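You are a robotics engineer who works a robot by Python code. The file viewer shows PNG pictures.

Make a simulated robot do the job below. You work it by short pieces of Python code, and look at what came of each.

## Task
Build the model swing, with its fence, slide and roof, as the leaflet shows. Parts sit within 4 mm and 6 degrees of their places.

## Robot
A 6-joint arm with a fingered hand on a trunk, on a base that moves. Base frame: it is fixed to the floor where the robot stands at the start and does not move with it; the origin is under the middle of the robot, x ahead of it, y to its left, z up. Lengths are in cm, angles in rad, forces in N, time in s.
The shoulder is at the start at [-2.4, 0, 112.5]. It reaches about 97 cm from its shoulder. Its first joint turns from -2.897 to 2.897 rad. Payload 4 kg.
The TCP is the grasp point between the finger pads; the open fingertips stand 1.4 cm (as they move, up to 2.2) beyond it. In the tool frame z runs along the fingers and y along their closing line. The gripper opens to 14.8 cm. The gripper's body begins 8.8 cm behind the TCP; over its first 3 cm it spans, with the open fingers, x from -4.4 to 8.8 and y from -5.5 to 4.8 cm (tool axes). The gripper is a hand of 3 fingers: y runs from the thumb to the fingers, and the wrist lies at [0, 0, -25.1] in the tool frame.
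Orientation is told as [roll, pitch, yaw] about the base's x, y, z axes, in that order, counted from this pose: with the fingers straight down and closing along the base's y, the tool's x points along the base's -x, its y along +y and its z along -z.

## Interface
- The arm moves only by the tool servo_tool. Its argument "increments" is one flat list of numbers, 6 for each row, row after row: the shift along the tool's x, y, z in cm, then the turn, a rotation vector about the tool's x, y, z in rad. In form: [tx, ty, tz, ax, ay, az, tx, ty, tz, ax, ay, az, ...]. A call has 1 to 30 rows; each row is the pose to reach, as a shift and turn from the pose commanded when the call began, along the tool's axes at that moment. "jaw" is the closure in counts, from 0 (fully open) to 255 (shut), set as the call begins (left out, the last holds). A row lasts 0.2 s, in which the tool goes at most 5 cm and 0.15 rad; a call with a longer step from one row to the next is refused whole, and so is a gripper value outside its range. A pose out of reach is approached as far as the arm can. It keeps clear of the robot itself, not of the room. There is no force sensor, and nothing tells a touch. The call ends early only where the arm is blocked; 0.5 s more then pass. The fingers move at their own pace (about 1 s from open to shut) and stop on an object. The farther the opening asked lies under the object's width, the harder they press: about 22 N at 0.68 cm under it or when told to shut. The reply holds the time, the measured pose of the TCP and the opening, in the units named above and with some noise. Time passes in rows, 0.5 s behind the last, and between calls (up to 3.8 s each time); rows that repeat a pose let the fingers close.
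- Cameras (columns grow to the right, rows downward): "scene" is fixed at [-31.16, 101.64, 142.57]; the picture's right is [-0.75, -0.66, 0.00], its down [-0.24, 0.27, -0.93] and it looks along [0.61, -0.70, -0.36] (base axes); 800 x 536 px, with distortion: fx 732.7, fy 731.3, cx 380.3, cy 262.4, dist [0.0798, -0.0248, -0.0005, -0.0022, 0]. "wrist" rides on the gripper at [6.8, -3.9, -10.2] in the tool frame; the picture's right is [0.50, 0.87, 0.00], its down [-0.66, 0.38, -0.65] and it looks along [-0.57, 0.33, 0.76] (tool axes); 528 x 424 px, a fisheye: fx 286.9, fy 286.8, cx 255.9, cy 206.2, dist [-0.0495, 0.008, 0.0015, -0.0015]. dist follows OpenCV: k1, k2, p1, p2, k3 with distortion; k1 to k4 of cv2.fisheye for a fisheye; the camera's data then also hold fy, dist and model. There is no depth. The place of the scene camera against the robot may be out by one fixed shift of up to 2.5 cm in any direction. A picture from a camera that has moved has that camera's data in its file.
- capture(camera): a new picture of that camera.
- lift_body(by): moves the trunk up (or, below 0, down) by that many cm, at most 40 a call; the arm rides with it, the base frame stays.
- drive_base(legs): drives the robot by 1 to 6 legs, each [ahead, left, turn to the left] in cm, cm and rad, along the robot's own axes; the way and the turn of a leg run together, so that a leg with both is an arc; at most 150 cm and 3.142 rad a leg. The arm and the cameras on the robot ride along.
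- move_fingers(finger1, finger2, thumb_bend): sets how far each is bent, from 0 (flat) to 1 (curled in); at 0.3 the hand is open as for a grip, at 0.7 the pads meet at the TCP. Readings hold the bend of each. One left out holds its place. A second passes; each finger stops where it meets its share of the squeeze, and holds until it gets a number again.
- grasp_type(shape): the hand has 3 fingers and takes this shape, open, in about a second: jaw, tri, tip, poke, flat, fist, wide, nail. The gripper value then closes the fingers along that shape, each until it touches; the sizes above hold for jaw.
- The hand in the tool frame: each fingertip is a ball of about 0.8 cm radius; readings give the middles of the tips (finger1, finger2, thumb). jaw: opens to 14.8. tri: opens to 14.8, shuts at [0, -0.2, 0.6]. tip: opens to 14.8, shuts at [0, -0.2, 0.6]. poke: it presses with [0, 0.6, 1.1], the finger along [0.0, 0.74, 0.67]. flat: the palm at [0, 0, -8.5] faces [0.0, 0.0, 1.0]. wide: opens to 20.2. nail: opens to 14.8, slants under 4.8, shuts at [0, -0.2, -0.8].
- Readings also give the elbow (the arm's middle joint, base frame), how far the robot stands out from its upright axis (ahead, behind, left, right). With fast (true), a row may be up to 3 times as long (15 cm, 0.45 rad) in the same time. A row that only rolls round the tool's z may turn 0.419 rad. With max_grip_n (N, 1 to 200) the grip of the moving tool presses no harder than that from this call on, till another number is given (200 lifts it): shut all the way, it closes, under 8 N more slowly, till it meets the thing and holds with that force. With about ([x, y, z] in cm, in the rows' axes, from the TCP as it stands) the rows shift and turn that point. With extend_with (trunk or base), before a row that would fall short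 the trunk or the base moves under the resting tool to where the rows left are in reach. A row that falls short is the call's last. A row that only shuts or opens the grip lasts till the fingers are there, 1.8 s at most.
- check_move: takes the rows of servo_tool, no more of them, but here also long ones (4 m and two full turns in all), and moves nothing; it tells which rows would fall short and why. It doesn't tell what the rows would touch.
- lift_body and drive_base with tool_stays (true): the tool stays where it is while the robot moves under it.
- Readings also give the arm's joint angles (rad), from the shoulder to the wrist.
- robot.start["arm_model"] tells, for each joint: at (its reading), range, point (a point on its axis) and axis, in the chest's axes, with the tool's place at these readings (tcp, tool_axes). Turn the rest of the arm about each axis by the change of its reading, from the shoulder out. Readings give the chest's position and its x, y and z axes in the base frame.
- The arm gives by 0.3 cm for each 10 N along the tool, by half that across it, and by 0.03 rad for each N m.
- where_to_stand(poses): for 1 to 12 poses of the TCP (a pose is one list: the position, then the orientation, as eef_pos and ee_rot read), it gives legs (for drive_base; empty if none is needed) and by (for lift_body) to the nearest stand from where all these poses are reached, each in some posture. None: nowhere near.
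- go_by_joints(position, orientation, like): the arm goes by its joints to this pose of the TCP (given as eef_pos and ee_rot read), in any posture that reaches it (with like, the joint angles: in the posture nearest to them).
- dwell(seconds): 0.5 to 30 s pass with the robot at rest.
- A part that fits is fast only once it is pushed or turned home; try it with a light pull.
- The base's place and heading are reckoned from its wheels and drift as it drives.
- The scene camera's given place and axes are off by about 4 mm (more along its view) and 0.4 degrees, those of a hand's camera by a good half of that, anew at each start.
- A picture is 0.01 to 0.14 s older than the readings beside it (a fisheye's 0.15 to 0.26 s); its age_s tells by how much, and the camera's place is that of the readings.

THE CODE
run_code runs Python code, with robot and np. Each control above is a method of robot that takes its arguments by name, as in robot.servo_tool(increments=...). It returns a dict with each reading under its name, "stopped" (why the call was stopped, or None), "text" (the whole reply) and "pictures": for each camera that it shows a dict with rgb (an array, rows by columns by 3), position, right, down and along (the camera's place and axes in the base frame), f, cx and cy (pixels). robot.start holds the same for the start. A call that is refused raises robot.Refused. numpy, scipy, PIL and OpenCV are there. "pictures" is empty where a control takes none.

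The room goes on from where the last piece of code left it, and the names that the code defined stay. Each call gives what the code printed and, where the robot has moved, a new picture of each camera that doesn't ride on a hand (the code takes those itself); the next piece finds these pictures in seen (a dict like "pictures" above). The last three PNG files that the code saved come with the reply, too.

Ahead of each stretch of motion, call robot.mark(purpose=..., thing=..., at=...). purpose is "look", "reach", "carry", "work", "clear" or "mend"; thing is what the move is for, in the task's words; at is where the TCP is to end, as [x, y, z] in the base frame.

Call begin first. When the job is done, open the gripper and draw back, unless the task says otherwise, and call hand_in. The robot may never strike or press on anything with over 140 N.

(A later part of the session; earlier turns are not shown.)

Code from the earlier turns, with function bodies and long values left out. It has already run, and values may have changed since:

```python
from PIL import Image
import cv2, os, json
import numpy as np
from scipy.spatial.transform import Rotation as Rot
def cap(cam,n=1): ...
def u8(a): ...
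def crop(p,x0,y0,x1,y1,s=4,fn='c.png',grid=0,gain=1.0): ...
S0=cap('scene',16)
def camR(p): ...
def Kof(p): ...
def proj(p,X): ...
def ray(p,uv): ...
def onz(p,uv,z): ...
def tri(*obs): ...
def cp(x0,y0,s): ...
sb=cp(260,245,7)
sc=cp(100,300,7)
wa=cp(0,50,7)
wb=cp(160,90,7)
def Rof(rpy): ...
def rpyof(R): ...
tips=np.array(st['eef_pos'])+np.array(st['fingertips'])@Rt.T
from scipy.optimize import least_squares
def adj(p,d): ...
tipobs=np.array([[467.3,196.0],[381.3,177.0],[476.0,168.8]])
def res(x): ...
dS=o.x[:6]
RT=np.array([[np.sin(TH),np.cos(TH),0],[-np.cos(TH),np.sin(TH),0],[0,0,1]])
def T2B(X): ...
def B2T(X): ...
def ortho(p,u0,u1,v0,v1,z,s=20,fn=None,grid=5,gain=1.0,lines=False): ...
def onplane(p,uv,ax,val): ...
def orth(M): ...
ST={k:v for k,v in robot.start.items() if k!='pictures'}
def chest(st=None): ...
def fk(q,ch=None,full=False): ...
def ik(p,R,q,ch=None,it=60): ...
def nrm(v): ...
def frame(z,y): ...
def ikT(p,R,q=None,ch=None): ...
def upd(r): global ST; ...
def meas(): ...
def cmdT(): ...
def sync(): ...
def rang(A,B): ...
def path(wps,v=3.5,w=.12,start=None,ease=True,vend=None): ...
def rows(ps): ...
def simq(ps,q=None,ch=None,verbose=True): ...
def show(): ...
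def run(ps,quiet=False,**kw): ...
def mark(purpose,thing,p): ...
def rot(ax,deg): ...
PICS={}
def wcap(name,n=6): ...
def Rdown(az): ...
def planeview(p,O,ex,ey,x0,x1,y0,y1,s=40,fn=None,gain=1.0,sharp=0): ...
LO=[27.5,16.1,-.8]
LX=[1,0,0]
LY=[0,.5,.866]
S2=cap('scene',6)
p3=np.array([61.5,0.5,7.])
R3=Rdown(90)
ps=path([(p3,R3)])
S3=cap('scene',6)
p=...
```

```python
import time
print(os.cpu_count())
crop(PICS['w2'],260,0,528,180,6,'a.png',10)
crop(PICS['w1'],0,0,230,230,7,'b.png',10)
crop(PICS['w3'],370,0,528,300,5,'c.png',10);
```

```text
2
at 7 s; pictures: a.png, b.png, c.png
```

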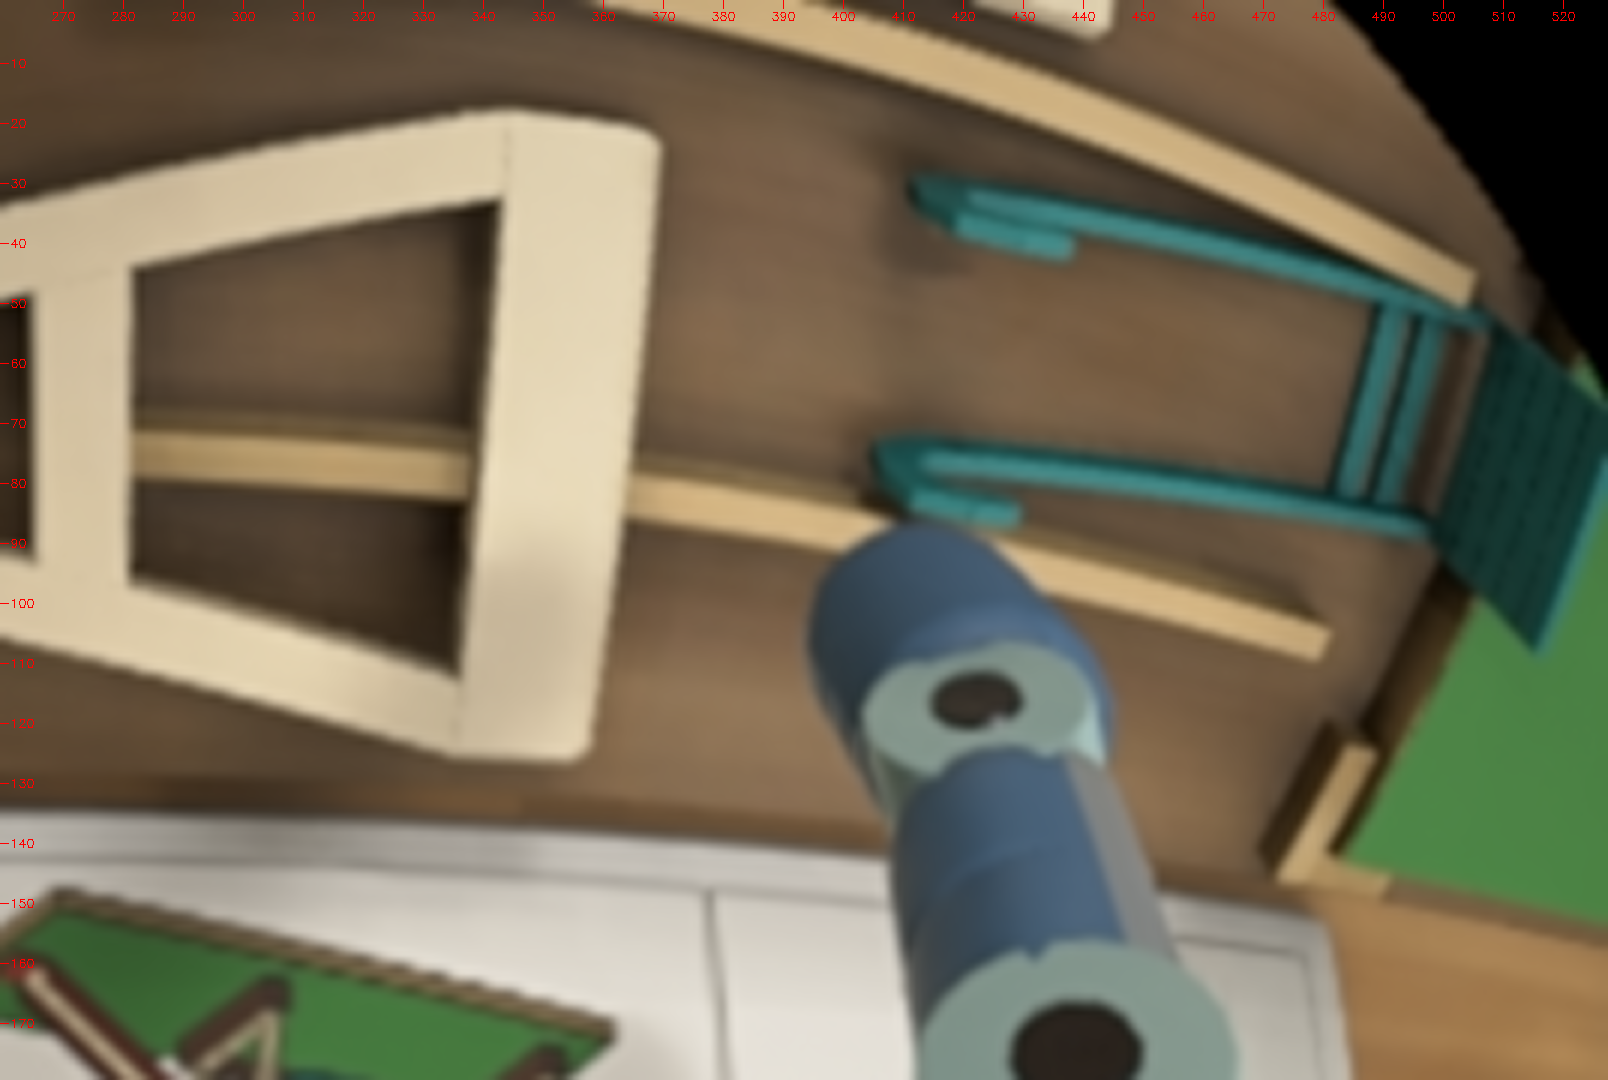

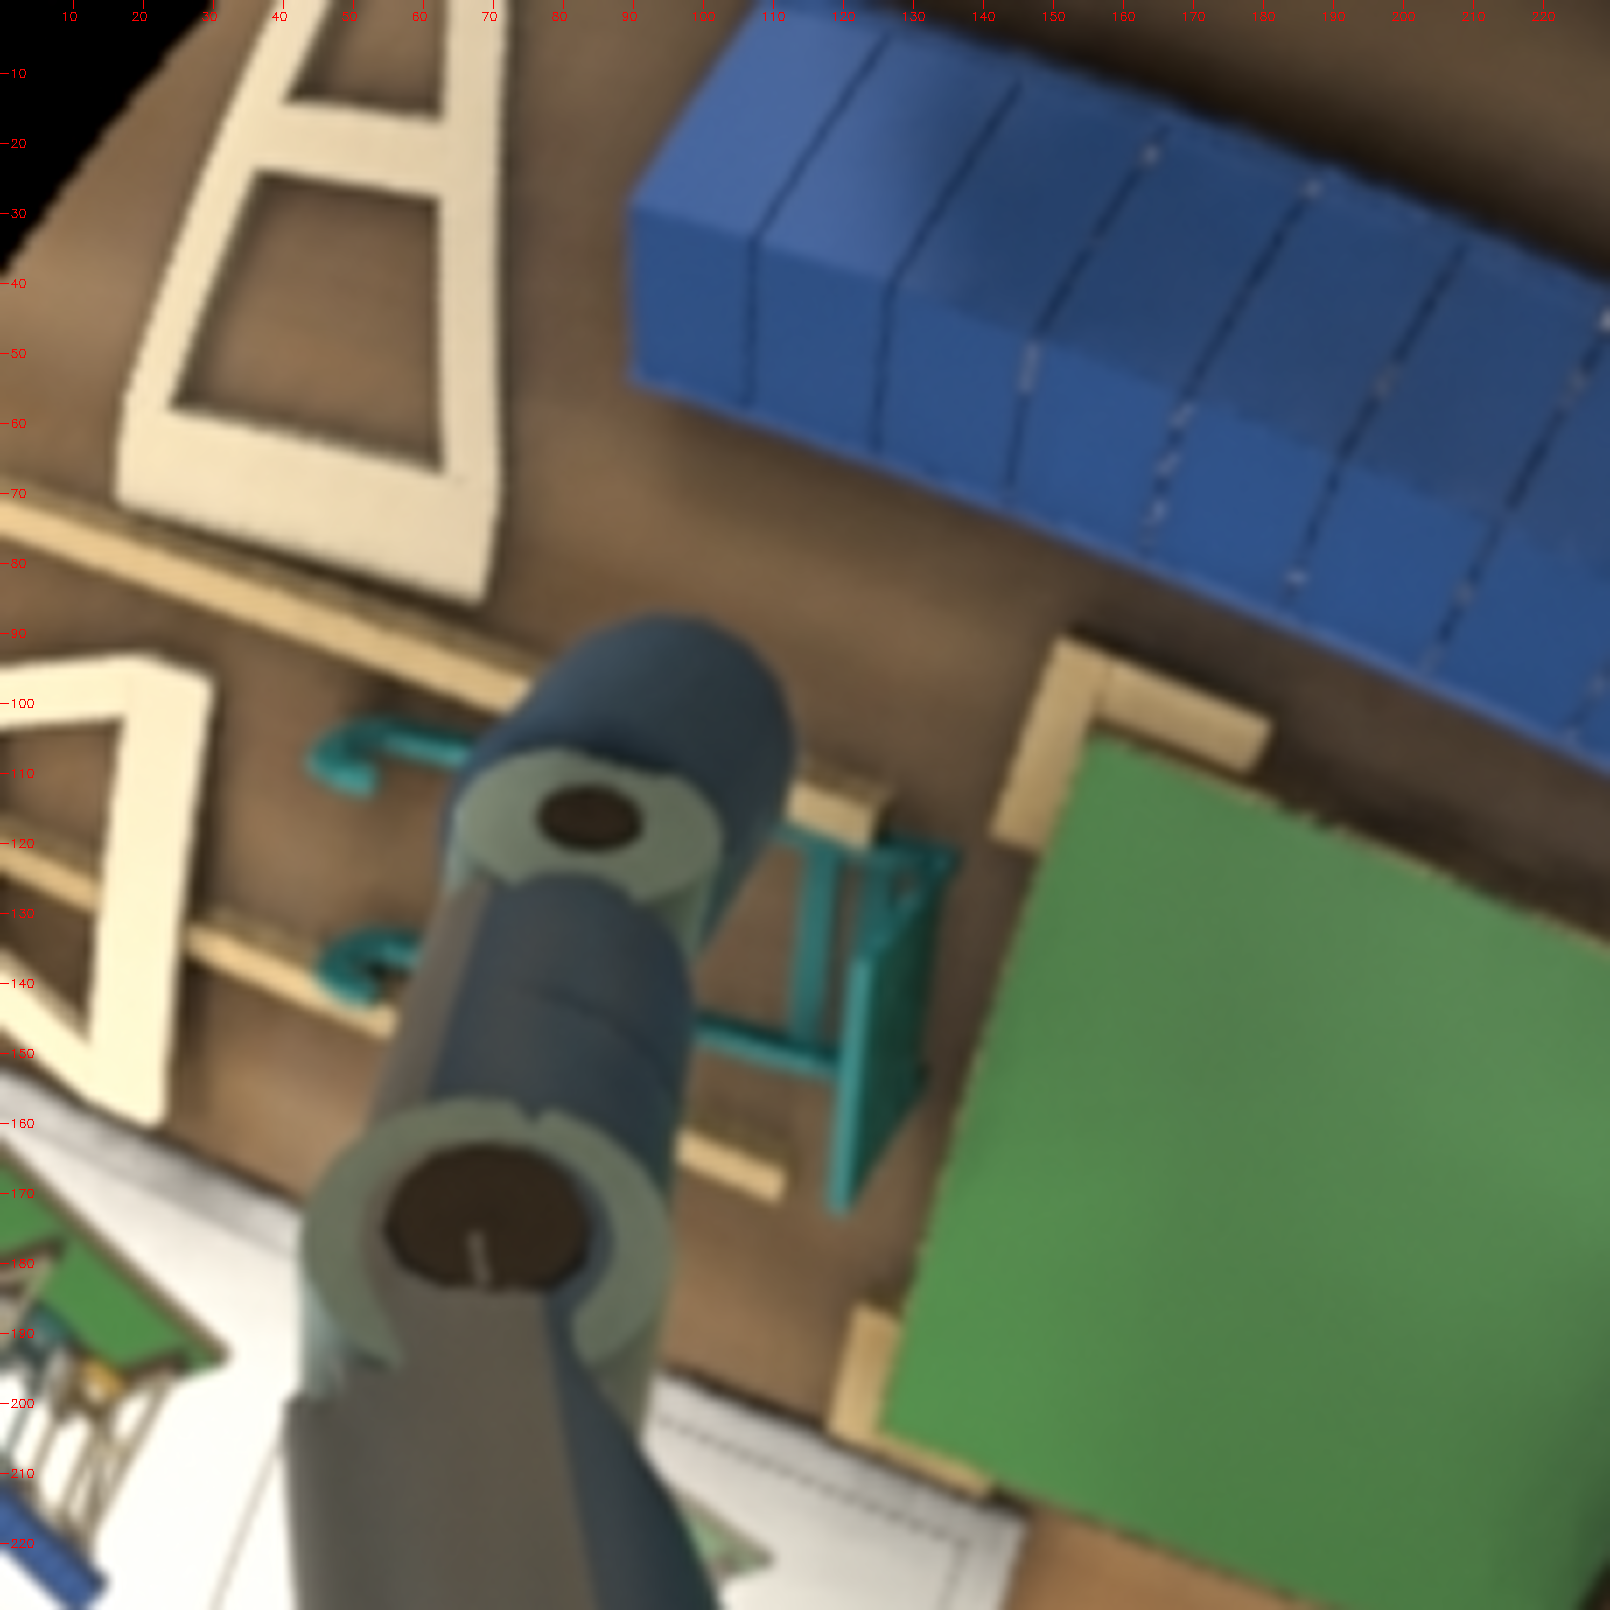

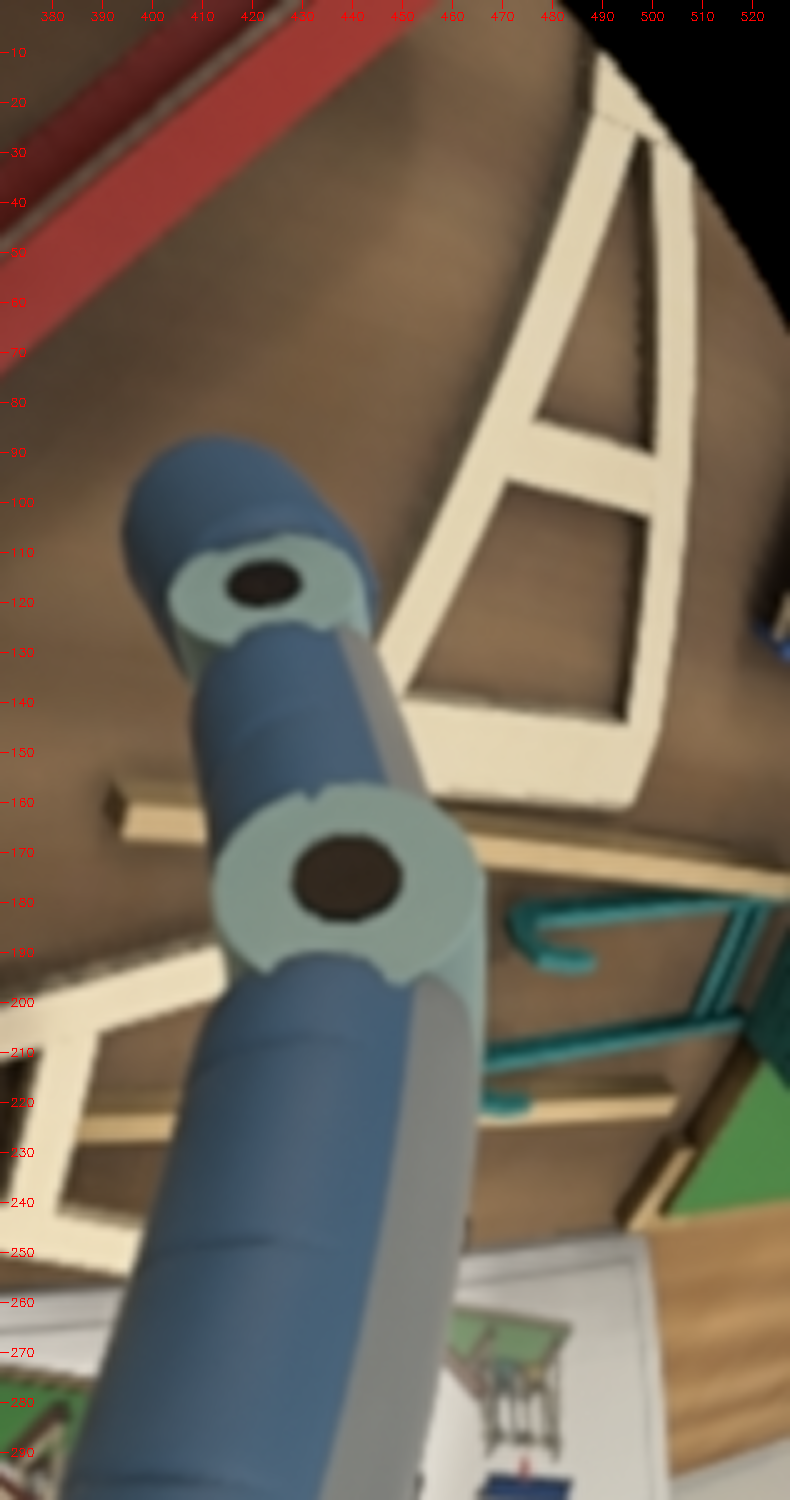

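```python
c30,s30=np.cos(np.pi/6),.5
CAMP=np.array([7.8*c30,-7.8*s30,-10.17]); tl=np.arctan2(.654,.7564)
MC=orth(np.array([[.5,c30,0],[-np.cos(tl)*c30,np.cos(tl)*.5,-np.sin(tl)],[-np.sin(tl)*c30,np.sin(tl)*.5,np.cos(tl)]]))  # rows: cam axes in tool
def toolof(p):
    R=camR(p).T@MC; return p['position']-R@CAMP,R
for k in ['w0','w1','w2','w3']:
    a,R=toolof(PICS[k]); print(k,a-PICS[k]['st']['eef_pos'],rpyof(R)-PICS[k]['st']['ee_rot'])
def wadj(p,d,e=None):
    a,R=toolof(p)
    if e is not None: a=a+e[:3]; R=Rot.from_rotvec(e[3:]).as_matrix()@R
    q=dict(p); q['position']=a+R@(CAMP+d[:3]); M=MC@Rot.from_rotvec(d[3:6]).as_matrix().T@R.T
    q['right'],q['down'],q['along']=M; q['tool']=(a,R); return q
PICS['s0']=S0
w2a=cp(260,0,6); w2b=cp(40,0,6); w1b=cp(0,0,7); w1c=cp(210,160,8); w3c=cp(370,0,5); w3a=cp(160,20,7); f3=cp(0,0,3); sa=cp(150,130,7)
OBS={
'gFR':dict(w2=w2a(1343,858),w1=w1b(880,1430),w3=w3c(664,1212),s0=sc(1095,118),w0=wb(124,955)),
'gNR':dict(w1=w1b(1088,733),s0=sc(1506,233),w0=wb(188,630)),
'gNL':dict(w1=w1c(1508,490),s0=sc(652,822),w0=wb(1188,890)),
'gFL':dict(w1=w1c(1003,946),s0=sc(186,653),w0=wb(1010,1154)),
'brk':dict(w2=w2a(1278,881),w1=w1b(828,1432),w3=w3c(628,1228)),
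'brkN':dict(w1=w1b(1062,637),s0=sc(1556,237),w0=wb(163,595)),
'rF1':dict(w2=w2a(1320,660),w1=w1b(778,1200),w3=w3c(672,1113),s0=sc(1259,122)),
'rF2':dict(w2=w2a(1331,629),w1=w1b(787,1172),w3=w3c(677,1095)),
'rN1':dict(w2=w2a(1466,308),w1=w1b(864,848)),
'rN2':dict(w2=w2a(1476,272),w1=w1b(877,808)),
'rN3':dict(w3=w3c(127,803),s0=sb(746,313)),
'a2a':dict(w2=w2a(501,198),w1=w1b(123,716),w0=wa(745,913)),
'a2b':dict(w2=w2a(459,682),w1=w1b(88,1048),w0=wa(742,1088),s0=sb(390,273)),
'a2c':dict(w2=w2a(132,268),w3=w3c(100,1033)),
'a2d':dict(w2=w2a(130,583),w3=w3c(57,1211),s0=sb(494,238)),
'a2e':dict(w2=w2b(1353,292),w3=w3a(1528,1328)),
'a2f':dict(w2=w2b(1357,565),w3=w3a(1478,1547)),
'a2g':dict(w2=w2b(806,434),w3=w3a(1025,1434)),
'f5':dict(w2=w2b(198,436),w3=w3a(259,1311)),'f4':dict(w2=w2b(170,327),w3=w3a(257,1196)),'f3':dict(w2=w2b(148,214),w3=w3a(249,1067)),'f2':dict(w2=w2b(129,96),w3=w3a(246,929)),
'f5t':dict(w2=w2b(302,421),w3=w3a(409,1321)),'f4t':dict(w2=w2b(279,307),w3=w3a(413,1206)),'f3t':dict(w2=w2b(259,188),w3=w3a(415,1079)),'f2t':dict(w2=w2b(243,66),w3=w3a(423,941)),
'fc1':dict(w3=w3a(104,675),s0=sb(1084,172),w0=wa(225,615)),
'fc2':dict(w3=w3a(165,1502),s0=sb(790,94),w0=wa(243,893)),
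'a1a':dict(w1=w1b(256,170),w3=w3c(505,479),w0=wa(783,652)),
'a1b':dict(w1=w1b(439,198),w3=w3c(650,516),w0=wa(905,677)),
'a1c':dict(w1=w1b(169,409),w3=w3c(404,697),w0=wa(751,768),s0=sb(725,391)),
'a1d':dict(w1=w1b(444,474),w3=w3c(627,722),w0=wa(937,803),s0=sb(622,473)),
'l1':dict(w2=f3(677,433),w3=f3(972,808),s0=sa(1187,1008)),
'l2':dict(w2=f3(673,750),w3=f3(975,1053),s0=sa(1057,752)),
'l3':dict(w2=w2a(709,892),s0=sa(915,1165),w0=wa(910,1192)),
'l4':dict(w3=f3(575,806),s0=sa(1421,880)),
'l5':dict(w2=w2a(1305,953),w1=w1b(968,1545),w3=w3c(622,1262),s0=sa(606,1351)),
'sBnl':dict(w1=w1c(525,204),s0=sc(1106,376)),
'sBnr':dict(w1=w1c(432,162),s0=sc(1138,357)),
'sBfl':dict(w1=w1c(197,650),s0=sc(804,292)),
'sAnl':dict(w1=w1c(1381,598),s0=sc(633,681)),
'sAnr':dict(w1=w1c(1328,572),s0=sc(676,659)),
'sAfl':dict(w1=w1c(1015,922),s0=sc(314,578)),
'sFnr':dict(w1=w1c(251,672),s0=sc(768,320)),
'sFfr':dict(w1=w1c(218,708),s0=sc(737,310)),
'sFfl':dict(w1=w1c(862,926),s0=sc(344,538)),
'rS1':dict(w3=w3a(556,135),s0=sb(1166,231)),
}
def BA(OBS,wk,extra=None,x0=None,sp=.04,sr=.001):
    names=list(OBS); n=len(wk)
    def cams(x):
        C={'s0':adj(S0,x[:6])}
        for i,k in enumerate(wk): C[k]=wadj(PICS[k],x[6:12],x[12+6*i:18+6*i])
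        return C
    x=np.zeros(12+6*n); x[:6]=dS
    C=cams(x); X0=np.array([tri(*[(C[c],uv) for c,uv in OBS[k].items()])[0] for k in names])
    idx={c:[i for i,k in enumerate(names) if c in OBS[k]] for c in C}; UV={c:np.array([OBS[names[i]][c] for i in idx[c]]) for c in C}
    def res(x):
        C=cams(x); X=x[12+6*n:].reshape(-1,3); E=x[12:12+6*n].reshape(-1,6)
        r=[x[:3]/1.5,x[3:6]/.005,x[6:9]/.15,x[9:12]/.004,E[:,:3].ravel()/sp,E[:,3:].ravel()/sr]
        for c in C:
            if len(idx[c]): r.append((proj(C[c],X[idx[c]])-UV[c]).ravel()/.4)
        if extra: r.append(extra(C,dict(zip(names,X)),x))
        return np.concatenate(r)
    o=least_squares(res,np.r_[x,X0.ravel()],loss='soft_l1',x_scale='jac')
    return o,cams(o.x),dict(zip(names,o.x[12+6*n:].reshape(-1,3)))
def extra(C,X,x):
    r=list((proj(C['s0'],tips)-tipobs).ravel()/.8)
    for g in (['gFR','gNR','gNL','gFL'],['rF1','rF2','rN1','rN2','rN3'],['a1a','a1b','a1c','a1d'],['f5','f4','f3','f2','f5t','f4t','f3t','f2t','fc1','fc2'],[k for k in X if k[0]=='s']):
        z=np.array([X[k][2] for k in g]); r+=list((z-z.mean())/.02)
    return np.array(r)
o,C,X=BA(OBS,['w0','w1','w2','w3'],extra)
print(o.cost,o.x[:6],o.x[6:12],o.x[12:36].reshape(-1,6))
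cov=np.linalg.inv(o.jac.T@o.jac); print(np.sqrt(np.diag(cov))[:12])
for k in X: print(k,B2T(X[k]),{c:tuple(np.round(proj(C[c],X[k])-uv,1)) for c,uv in OBS[k].items() if np.abs(proj(C[c],X[k])-uv).max()>.7})
```

```text
w0 [ 0.034  0.033 -0.03 ] [ 0.    -0.001  0.002]
w1 [ 0.103 -0.298 -0.044] [-0.001 -0.002 -0.001]
w2 [-0.055 -0.098 -0.077] [-0.002  0.001 -0.002]
w3 [ 0.019  0.049 -0.161] [ 0.001 -0.    -0.002]
64.4357671760012 [-0.002 -0.37   1.554 -0.001 -0.003 -0.002] [ 0.012 -0.117 -0.182 -0.005 -0.001  0.002] [[ 0.012 -0.01   0.002  0.    -0.    -0.001]
 [-0.013  0.017 -0.029 -0.001  0.     0.002]
 [-0.066  0.017 -0.013 -0.     0.     0.001]
 [ 0.04  -0.038  0.071  0.    -0.    -0.003]]
[0.324 0.296 0.246 0.002 0.003 0.002 0.11  0.148 0.164 0.002 0.002 0.002]
gFR [29.697 13.106  1.321] {}
gNR [29.705  0.32   1.314] {'s0': (np.float64(0.0), np.float64(-0.7))}
gNL [-0.17   0.42   1.315] {}
gFL [-0.128 13.257  1.323] {}
brk [30.629 13.975  1.068] {'w3': (np.float64(-0.5), np.float64(0.9))}
brkN [30.561 -0.579  0.926] {'w0': (np.float64(0.2), np.float64(-0.8))}
rF1 [32.26   9.708  0.977] {'w3': (np.float64(-0.9), np.float64(-0.1))}
rF2 [32.293  9.142  0.964] {}
rN1 [32.287  3.327  0.972] {}
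rN2 [32.288  2.706  0.963] {}
rN3 [51.217  2.669  0.964] {}
a2a [46.553  5.809  0.881] {}
a2b [46.401 11.637  2.036] {}
a2c [50.457  6.952  1.17 ] {}
a2d [50.347 10.589  1.845] {}
a2e [51.478  7.268  1.182] {}
a2f [51.385 10.449  1.732] {}
a2g [57.442  8.606  1.425] {}
f5 [66.084  7.546  0.463] {}
f4 [65.908  5.891  0.47 ] {}
f3 [65.763  4.232  0.463] {}
f2 [65.585  2.577  0.463] {}
f5t [64.382  7.711  0.465] {}
f4t [64.203  6.057  0.468] {}
f3t [64.039  4.401  0.466] {}
f2t [63.842  2.757  0.468] {}
fc1 [66.648 -0.261  0.463] {}
fc2 [67.795 10.758  0.466] {}
a1a [45.519 -3.448  0.709] {}
a1b [41.79  -3.624  0.718] {}
a1c [46.371  0.49   0.724] {}
a1d [40.533  0.208  0.72 ] {}
l1 [54.548 16.073  0.406] {}
l2 [54.548 20.501  7.805] {}
l3 [41.111 16.225  0.283] {}
l4 [68.032 16.15   0.154] {}
l5 [27.809 16.244  0.252] {'w3': (np.float64(1.6), np.float64(-0.8))}
sBnl [16.645  2.372  2.686] {}
sBnr [17.879  2.374  2.679] {}
sBfl [16.703 11.222  2.678] {}
sAnl [1.635 2.416 2.688] {'s0': (np.float64(-0.1), np.float64(1.2))}
sAnr [2.864 2.407 2.684] {}
sAfl [ 1.673 11.259  2.685] {}
sFnr [15.763 11.369  2.666] {'s0': (np.float64(0.6), np.float64(-1.7))}
sFfr [15.82  12.34   2.665] {'w1': (np.float64(0.2), np.float64(0.8)), 's0': (np.float64(0.7), np.float64(-1.8))}
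sFfl [ 3.867 12.62   2.664] {'w1': (np.float64(0.3), np.float64(0.9)), 's0': (np.float64(0.2), np.float64(-2.5))}
rS1 [62.3   -5.166  0.974] {}
at 7 s; pictures: none, as the robot has not moved
```

```python
dS=o.x[:6].copy(); dW=o.x[6:12].copy(); CAL=C
def scam(p): return adj(p,dS)
def wcam(p): return wadj(p,dW)
def jpath(qa,qb,n=None,ch=None):
    qa=np.array(qa); qb=np.array(qb); n=n or 30; out=[]
    for t in np.linspace(0,1,n+1)[1:]:
        p,R=fk(qa+(qb-qa)*t,ch); out.append((B2T(p),RT.T@R))
    return out
def allik(p,R,ch=None):
    sols=[]
    for j5 in (-2.4,-1.2,0,1.2,2.4):
        for j6 in (-1.2,1.2):
            for j7 in (-2,0,2):
                q,e=ik(T2B(p),RT@R,[0,.9,0,1.5,j5,j6,j7],ch,80)
                if e<.02 and not any(np.abs(q-s).max()<.05 for s in sols): sols.append(q)
    return sols
qs=allik([65.5,-13,1],Rdown(90)); print('slide end',qs)
for az,pit in [(45,0),(45,10),(45,15),(55,10),(35,15)]:
    z=rot([0,0,1],-az)@rot([1,0,0],-pit)@np.array([0,1,0.])
    for y in ([0,0,1],[0,0,-1]):
        R=frame(z,y); print(az,pit,y,allik(np.array([65,-17,.2]),R),allik(np.array([65,-17,.2])-4*z,R))
print(allik([13.5,12,4.6],frame([-1,0,-1],[0,1,0])),allik([13.5,12,4.6],frame([-1,0,-1],[0,-1,0])))
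print(onplane(C['w0'],wa(182,182),2,.05),onplane(C['w0'],wa(65,160),2,-.95),onplane(C['s0'],sb(1528,257),2,.05),onplane(C['s0'],sb(1613,217),2,-.95))
```

```text
slide end [array([ 0.305,  0.61 ,  0.   ,  1.784,  0.068,  0.622, -1.605])]
45 0 [0, 0, 1] [array([ 0.063,  1.189,  0.   ,  2.321,  0.579, -1.996,  0.273]), array([ 0.064,  1.188,  0.   ,  2.322, -2.563,  1.996, -2.869])] []
45 0 [0, 0, -1] [array([ 0.063,  1.188,  0.   ,  2.321,  0.579, -1.995, -2.869]), array([ 0.063,  1.188,  0.   ,  2.321, -2.562,  1.996,  0.273])] []
45 10 [0, 0, 1] [array([ 0.072,  1.055,  0.   ,  2.411,  0.517, -1.791,  0.232]), array([ 0.072,  1.055,  0.   ,  2.411, -2.625,  1.791, -2.91 ])] [array([-0.01 ,  1.078,  0.   ,  2.5  ,  0.616, -1.87 ,  0.321]), array([-0.01 ,  1.078,  0.   ,  2.501, -2.526,  1.87 , -2.821])]
45 10 [0, 0, -1] [array([ 0.071,  1.055,  0.   ,  2.411,  0.517, -1.791, -2.91 ]), array([ 0.071,  1.055,  0.   ,  2.411, -2.625,  1.791,  0.232])] [array([-0.011,  1.078,  0.   ,  2.5  ,  0.616, -1.869, -2.821]), array([-0.01 ,  1.078,  0.   ,  2.501, -2.526,  1.869,  0.321])]
45 15 [0, 0, 1] [array([ 0.081,  0.984,  0.   ,  2.444,  0.485, -1.674,  0.208]), array([ 0.081,  0.983,  0.   ,  2.445, -2.657,  1.674, -2.934])] [array([ 0.003,  0.991,  0.   ,  2.542,  0.57 , -1.751,  0.284]), array([ 0.003,  0.99 ,  0.   ,  2.543, -2.572,  1.751, -2.858])]
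45 15 [0, 0, -1] [array([ 0.08 ,  0.984,  0.   ,  2.444,  0.486, -1.674, -2.934]), array([ 0.081,  0.983,  0.   ,  2.445, -2.656,  1.674,  0.208])] [array([ 0.002,  0.99 ,  0.   ,  2.542,  0.57 , -1.751, -2.858]), array([ 0.002,  0.99 ,  0.   ,  2.542, -2.571,  1.751,  0.284])]
55 10 [0, 0, 1] [array([-0.048,  1.03 ,  0.   ,  2.348,  0.797, -1.659,  0.261]), array([-0.048,  1.03 ,  0.   ,  2.349, -2.345,  1.659, -2.881])] [array([-0.154,  1.034,  0.   ,  2.423,  0.907, -1.689,  0.339]), array([-0.154,  1.034,  0.   ,  2.424, -2.235,  1.689, -2.802])]
55 10 [0, 0, -1] [array([-0.049,  1.03 ,  0.   ,  2.348,  0.797, -1.659, -2.881]), array([-0.049,  1.029,  0.   ,  2.349, -2.345,  1.659,  0.26 ])] [array([-0.154,  1.034,  0.   ,  2.423,  0.907, -1.689, -2.803]), array([-0.154,  1.033,  0.   ,  2.423, -2.235,  1.689,  0.339])]
35 15 [0, 0, 1] [array([ 0.231,  1.002,  0.   ,  2.476,  0.169, -1.764,  0.11 ])] []
35 15 [0, 0, -1] [] []
[array([-0.337,  1.193,  0.   ,  0.658, -2.334, -1.184,  2.946]), array([-0.337,  1.192,  0.   ,  0.658,  0.808,  1.184, -0.195])] [array([-0.337,  1.193,  0.   ,  0.657, -2.334, -1.184, -0.195]), array([-0.338,  1.192,  0.   ,  0.658,  0.807,  1.184,  2.947])]
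[ 67.907 -14.349   0.05 ] [ 74.491 -14.378  -0.95 ] [ 67.74  -14.439   0.05 ] [ 74.245 -14.602  -0.95 ]
at 7 s; pictures: none, as the robot has not moved
```

```python
fa=np.radians(-5.95)
fup=np.array([-np.cos(fa),-np.sin(fa),0]); falong=np.array([-np.sin(fa),np.cos(fa),0])
fb=np.array([67.22,5.25,.46])
pp=fb+2.55*fup+0.4*falong; print(pp)
R4=Rdown(-5.95); p4=np.r_[pp[:2],3.6]
ps=path([(p4,R4)],w=.135); simq(ps)
mark('reach','fence',p4)
r=run(ps,jaw=224)
p=wcap('w4',10); crop(p,0,0,528,424,3,'a.png',20)
S4=cap('scene',8); S4['st']=dict(ST); PICS['s4']=S4; crop(S4,330,170,470,310,8,'b.png',10);
a,R=toolof(p); print(B2T(a),RT.T@R)
```

```text
[64.725  5.912  0.46 ]
n 14 maxerr 0.00 maxstep [0.003 0.022 0.    0.036 0.    0.015 0.132] end [0.16  0.977 0.    0.907 0.023 1.127 0.258] min|j6| 0.99
t 10.1 T [64.681  5.781  3.51 ] err [-0.044 -0.131 -0.09 ] [-0.003 -0.002 -0.002] w 1.87 q [0.161, 0.983, 0.0, 0.899, 0.021, 1.131, 0.26] 
 tips [[1.43, 0.84, 0.51], [-1.44, 0.81, 0.51], [0.0, -1.7, 0.59]] bend [0.66, 0.66, 0.65] base [0.26, -0.08, -0.002] chest [-5.34, -0.05, 112.86]
[64.666  6.059  3.543] [[-0.808  0.589  0.   ]
 [ 0.589  0.808 -0.001]
 [-0.001 -0.001 -1.   ]]
at 10 s; pictures: scene, a.png, b.png
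```

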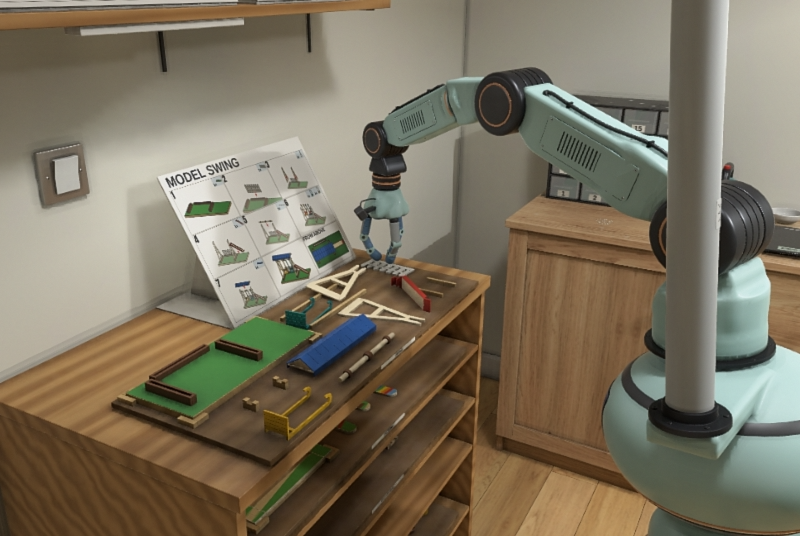

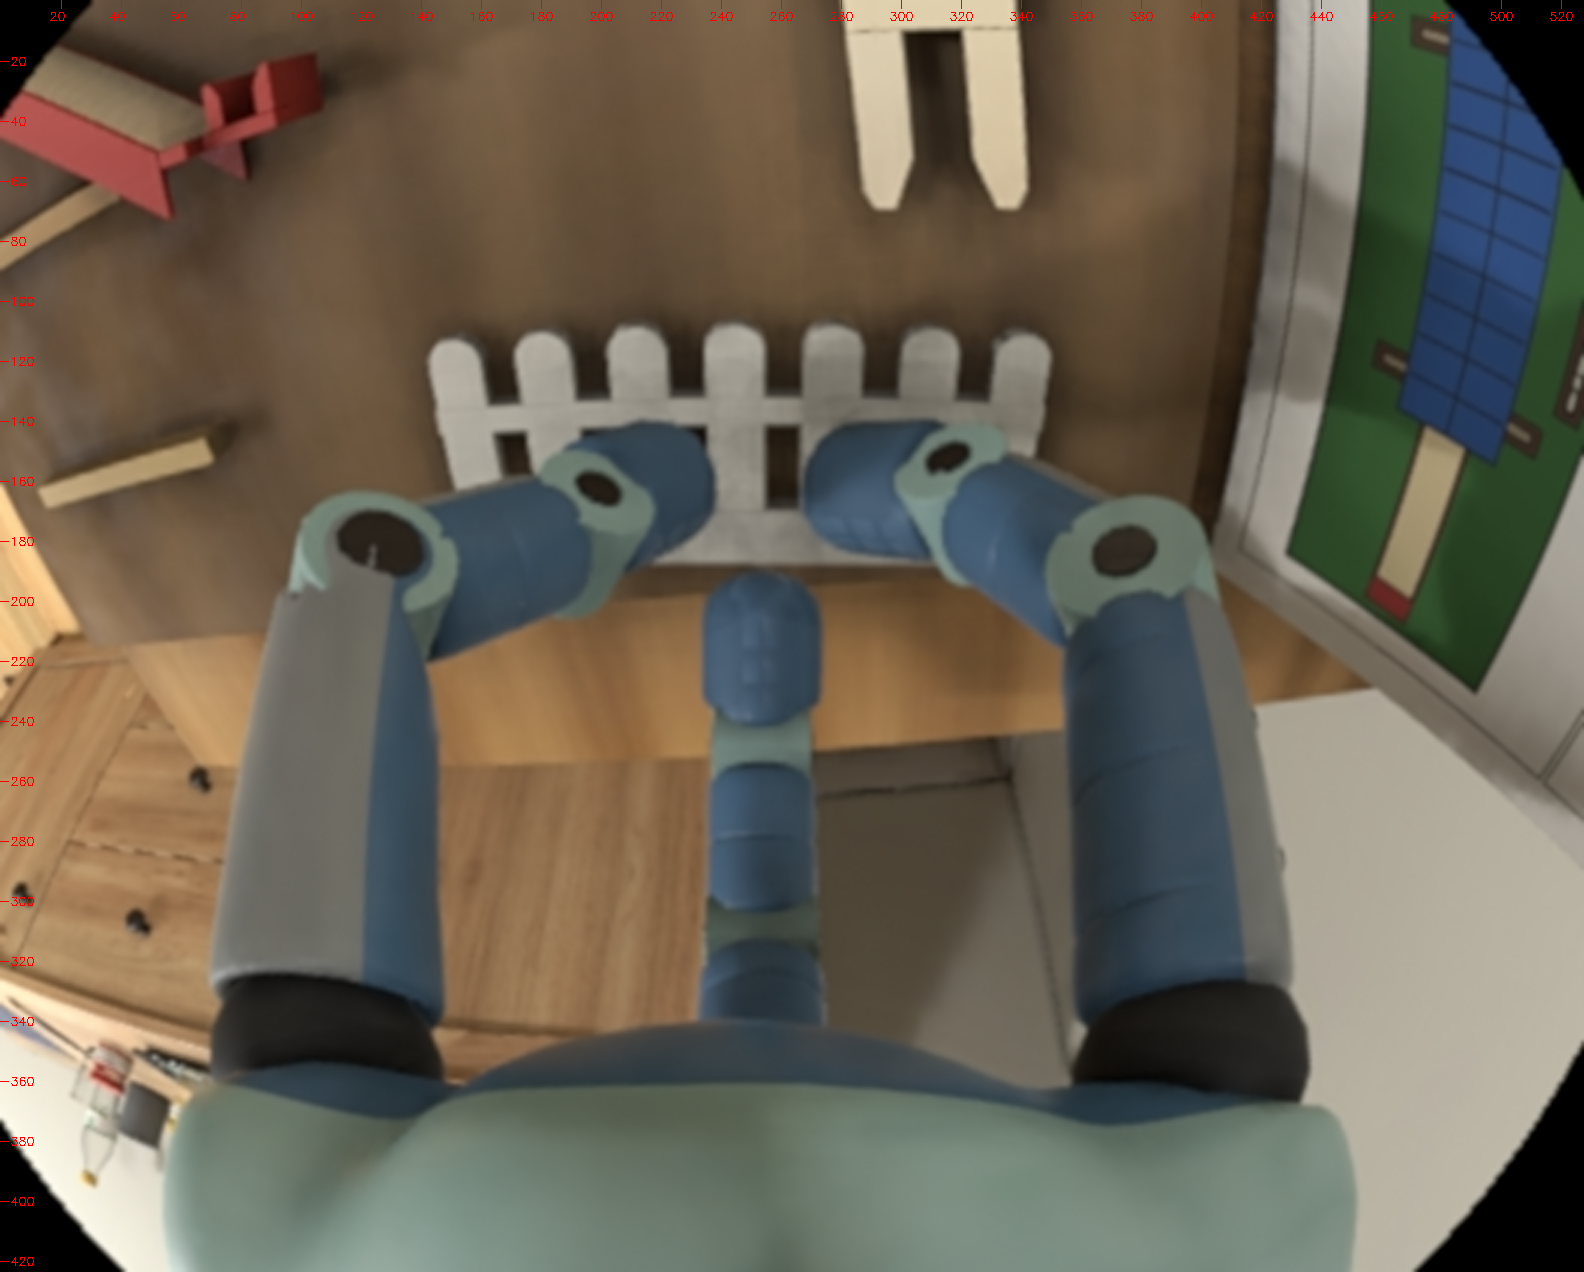

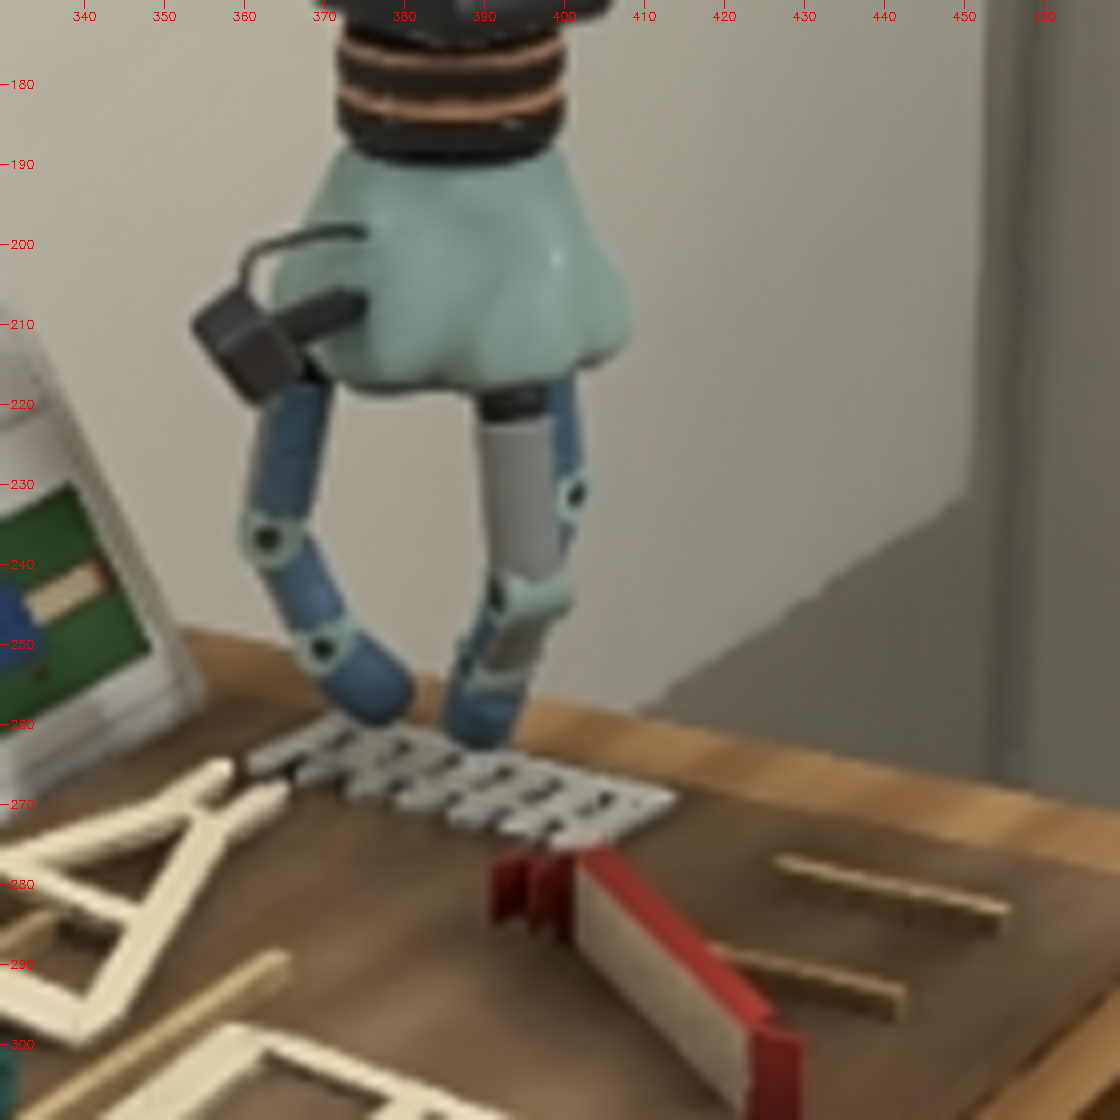

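```python
r=robot.capture(camera='wrist'); print({k:v for k,v in r.items() if k!='pictures'}); q=r['pictures']['wrist']
print(q['position'],PICS['w4']['position'],q['along'],PICS['w4']['along'],q['age_s'])
pf,Rf=fk(np.array(ST['joint angles'])); print('fk',B2T(pf))
crop(PICS['w4'],130,0,370,210,7,'a.png',10)
crop(PICS['w4'],0,0,140,270,6,'b.png',10)
crop(PICS['w4'],380,0,528,270,6,'c.png',10);
```

```text
{'stopped': None, 'text': 'taken', 'taken': ''}
[64.23 -2.89 99.41] [64.23 -2.89 99.41] [ 0.061 -0.651 -0.756] [ 0.061 -0.651 -0.756] 0.195
fk [64.869  5.91   3.443]
at 10 s; pictures: a.png, b.png, c.png
```

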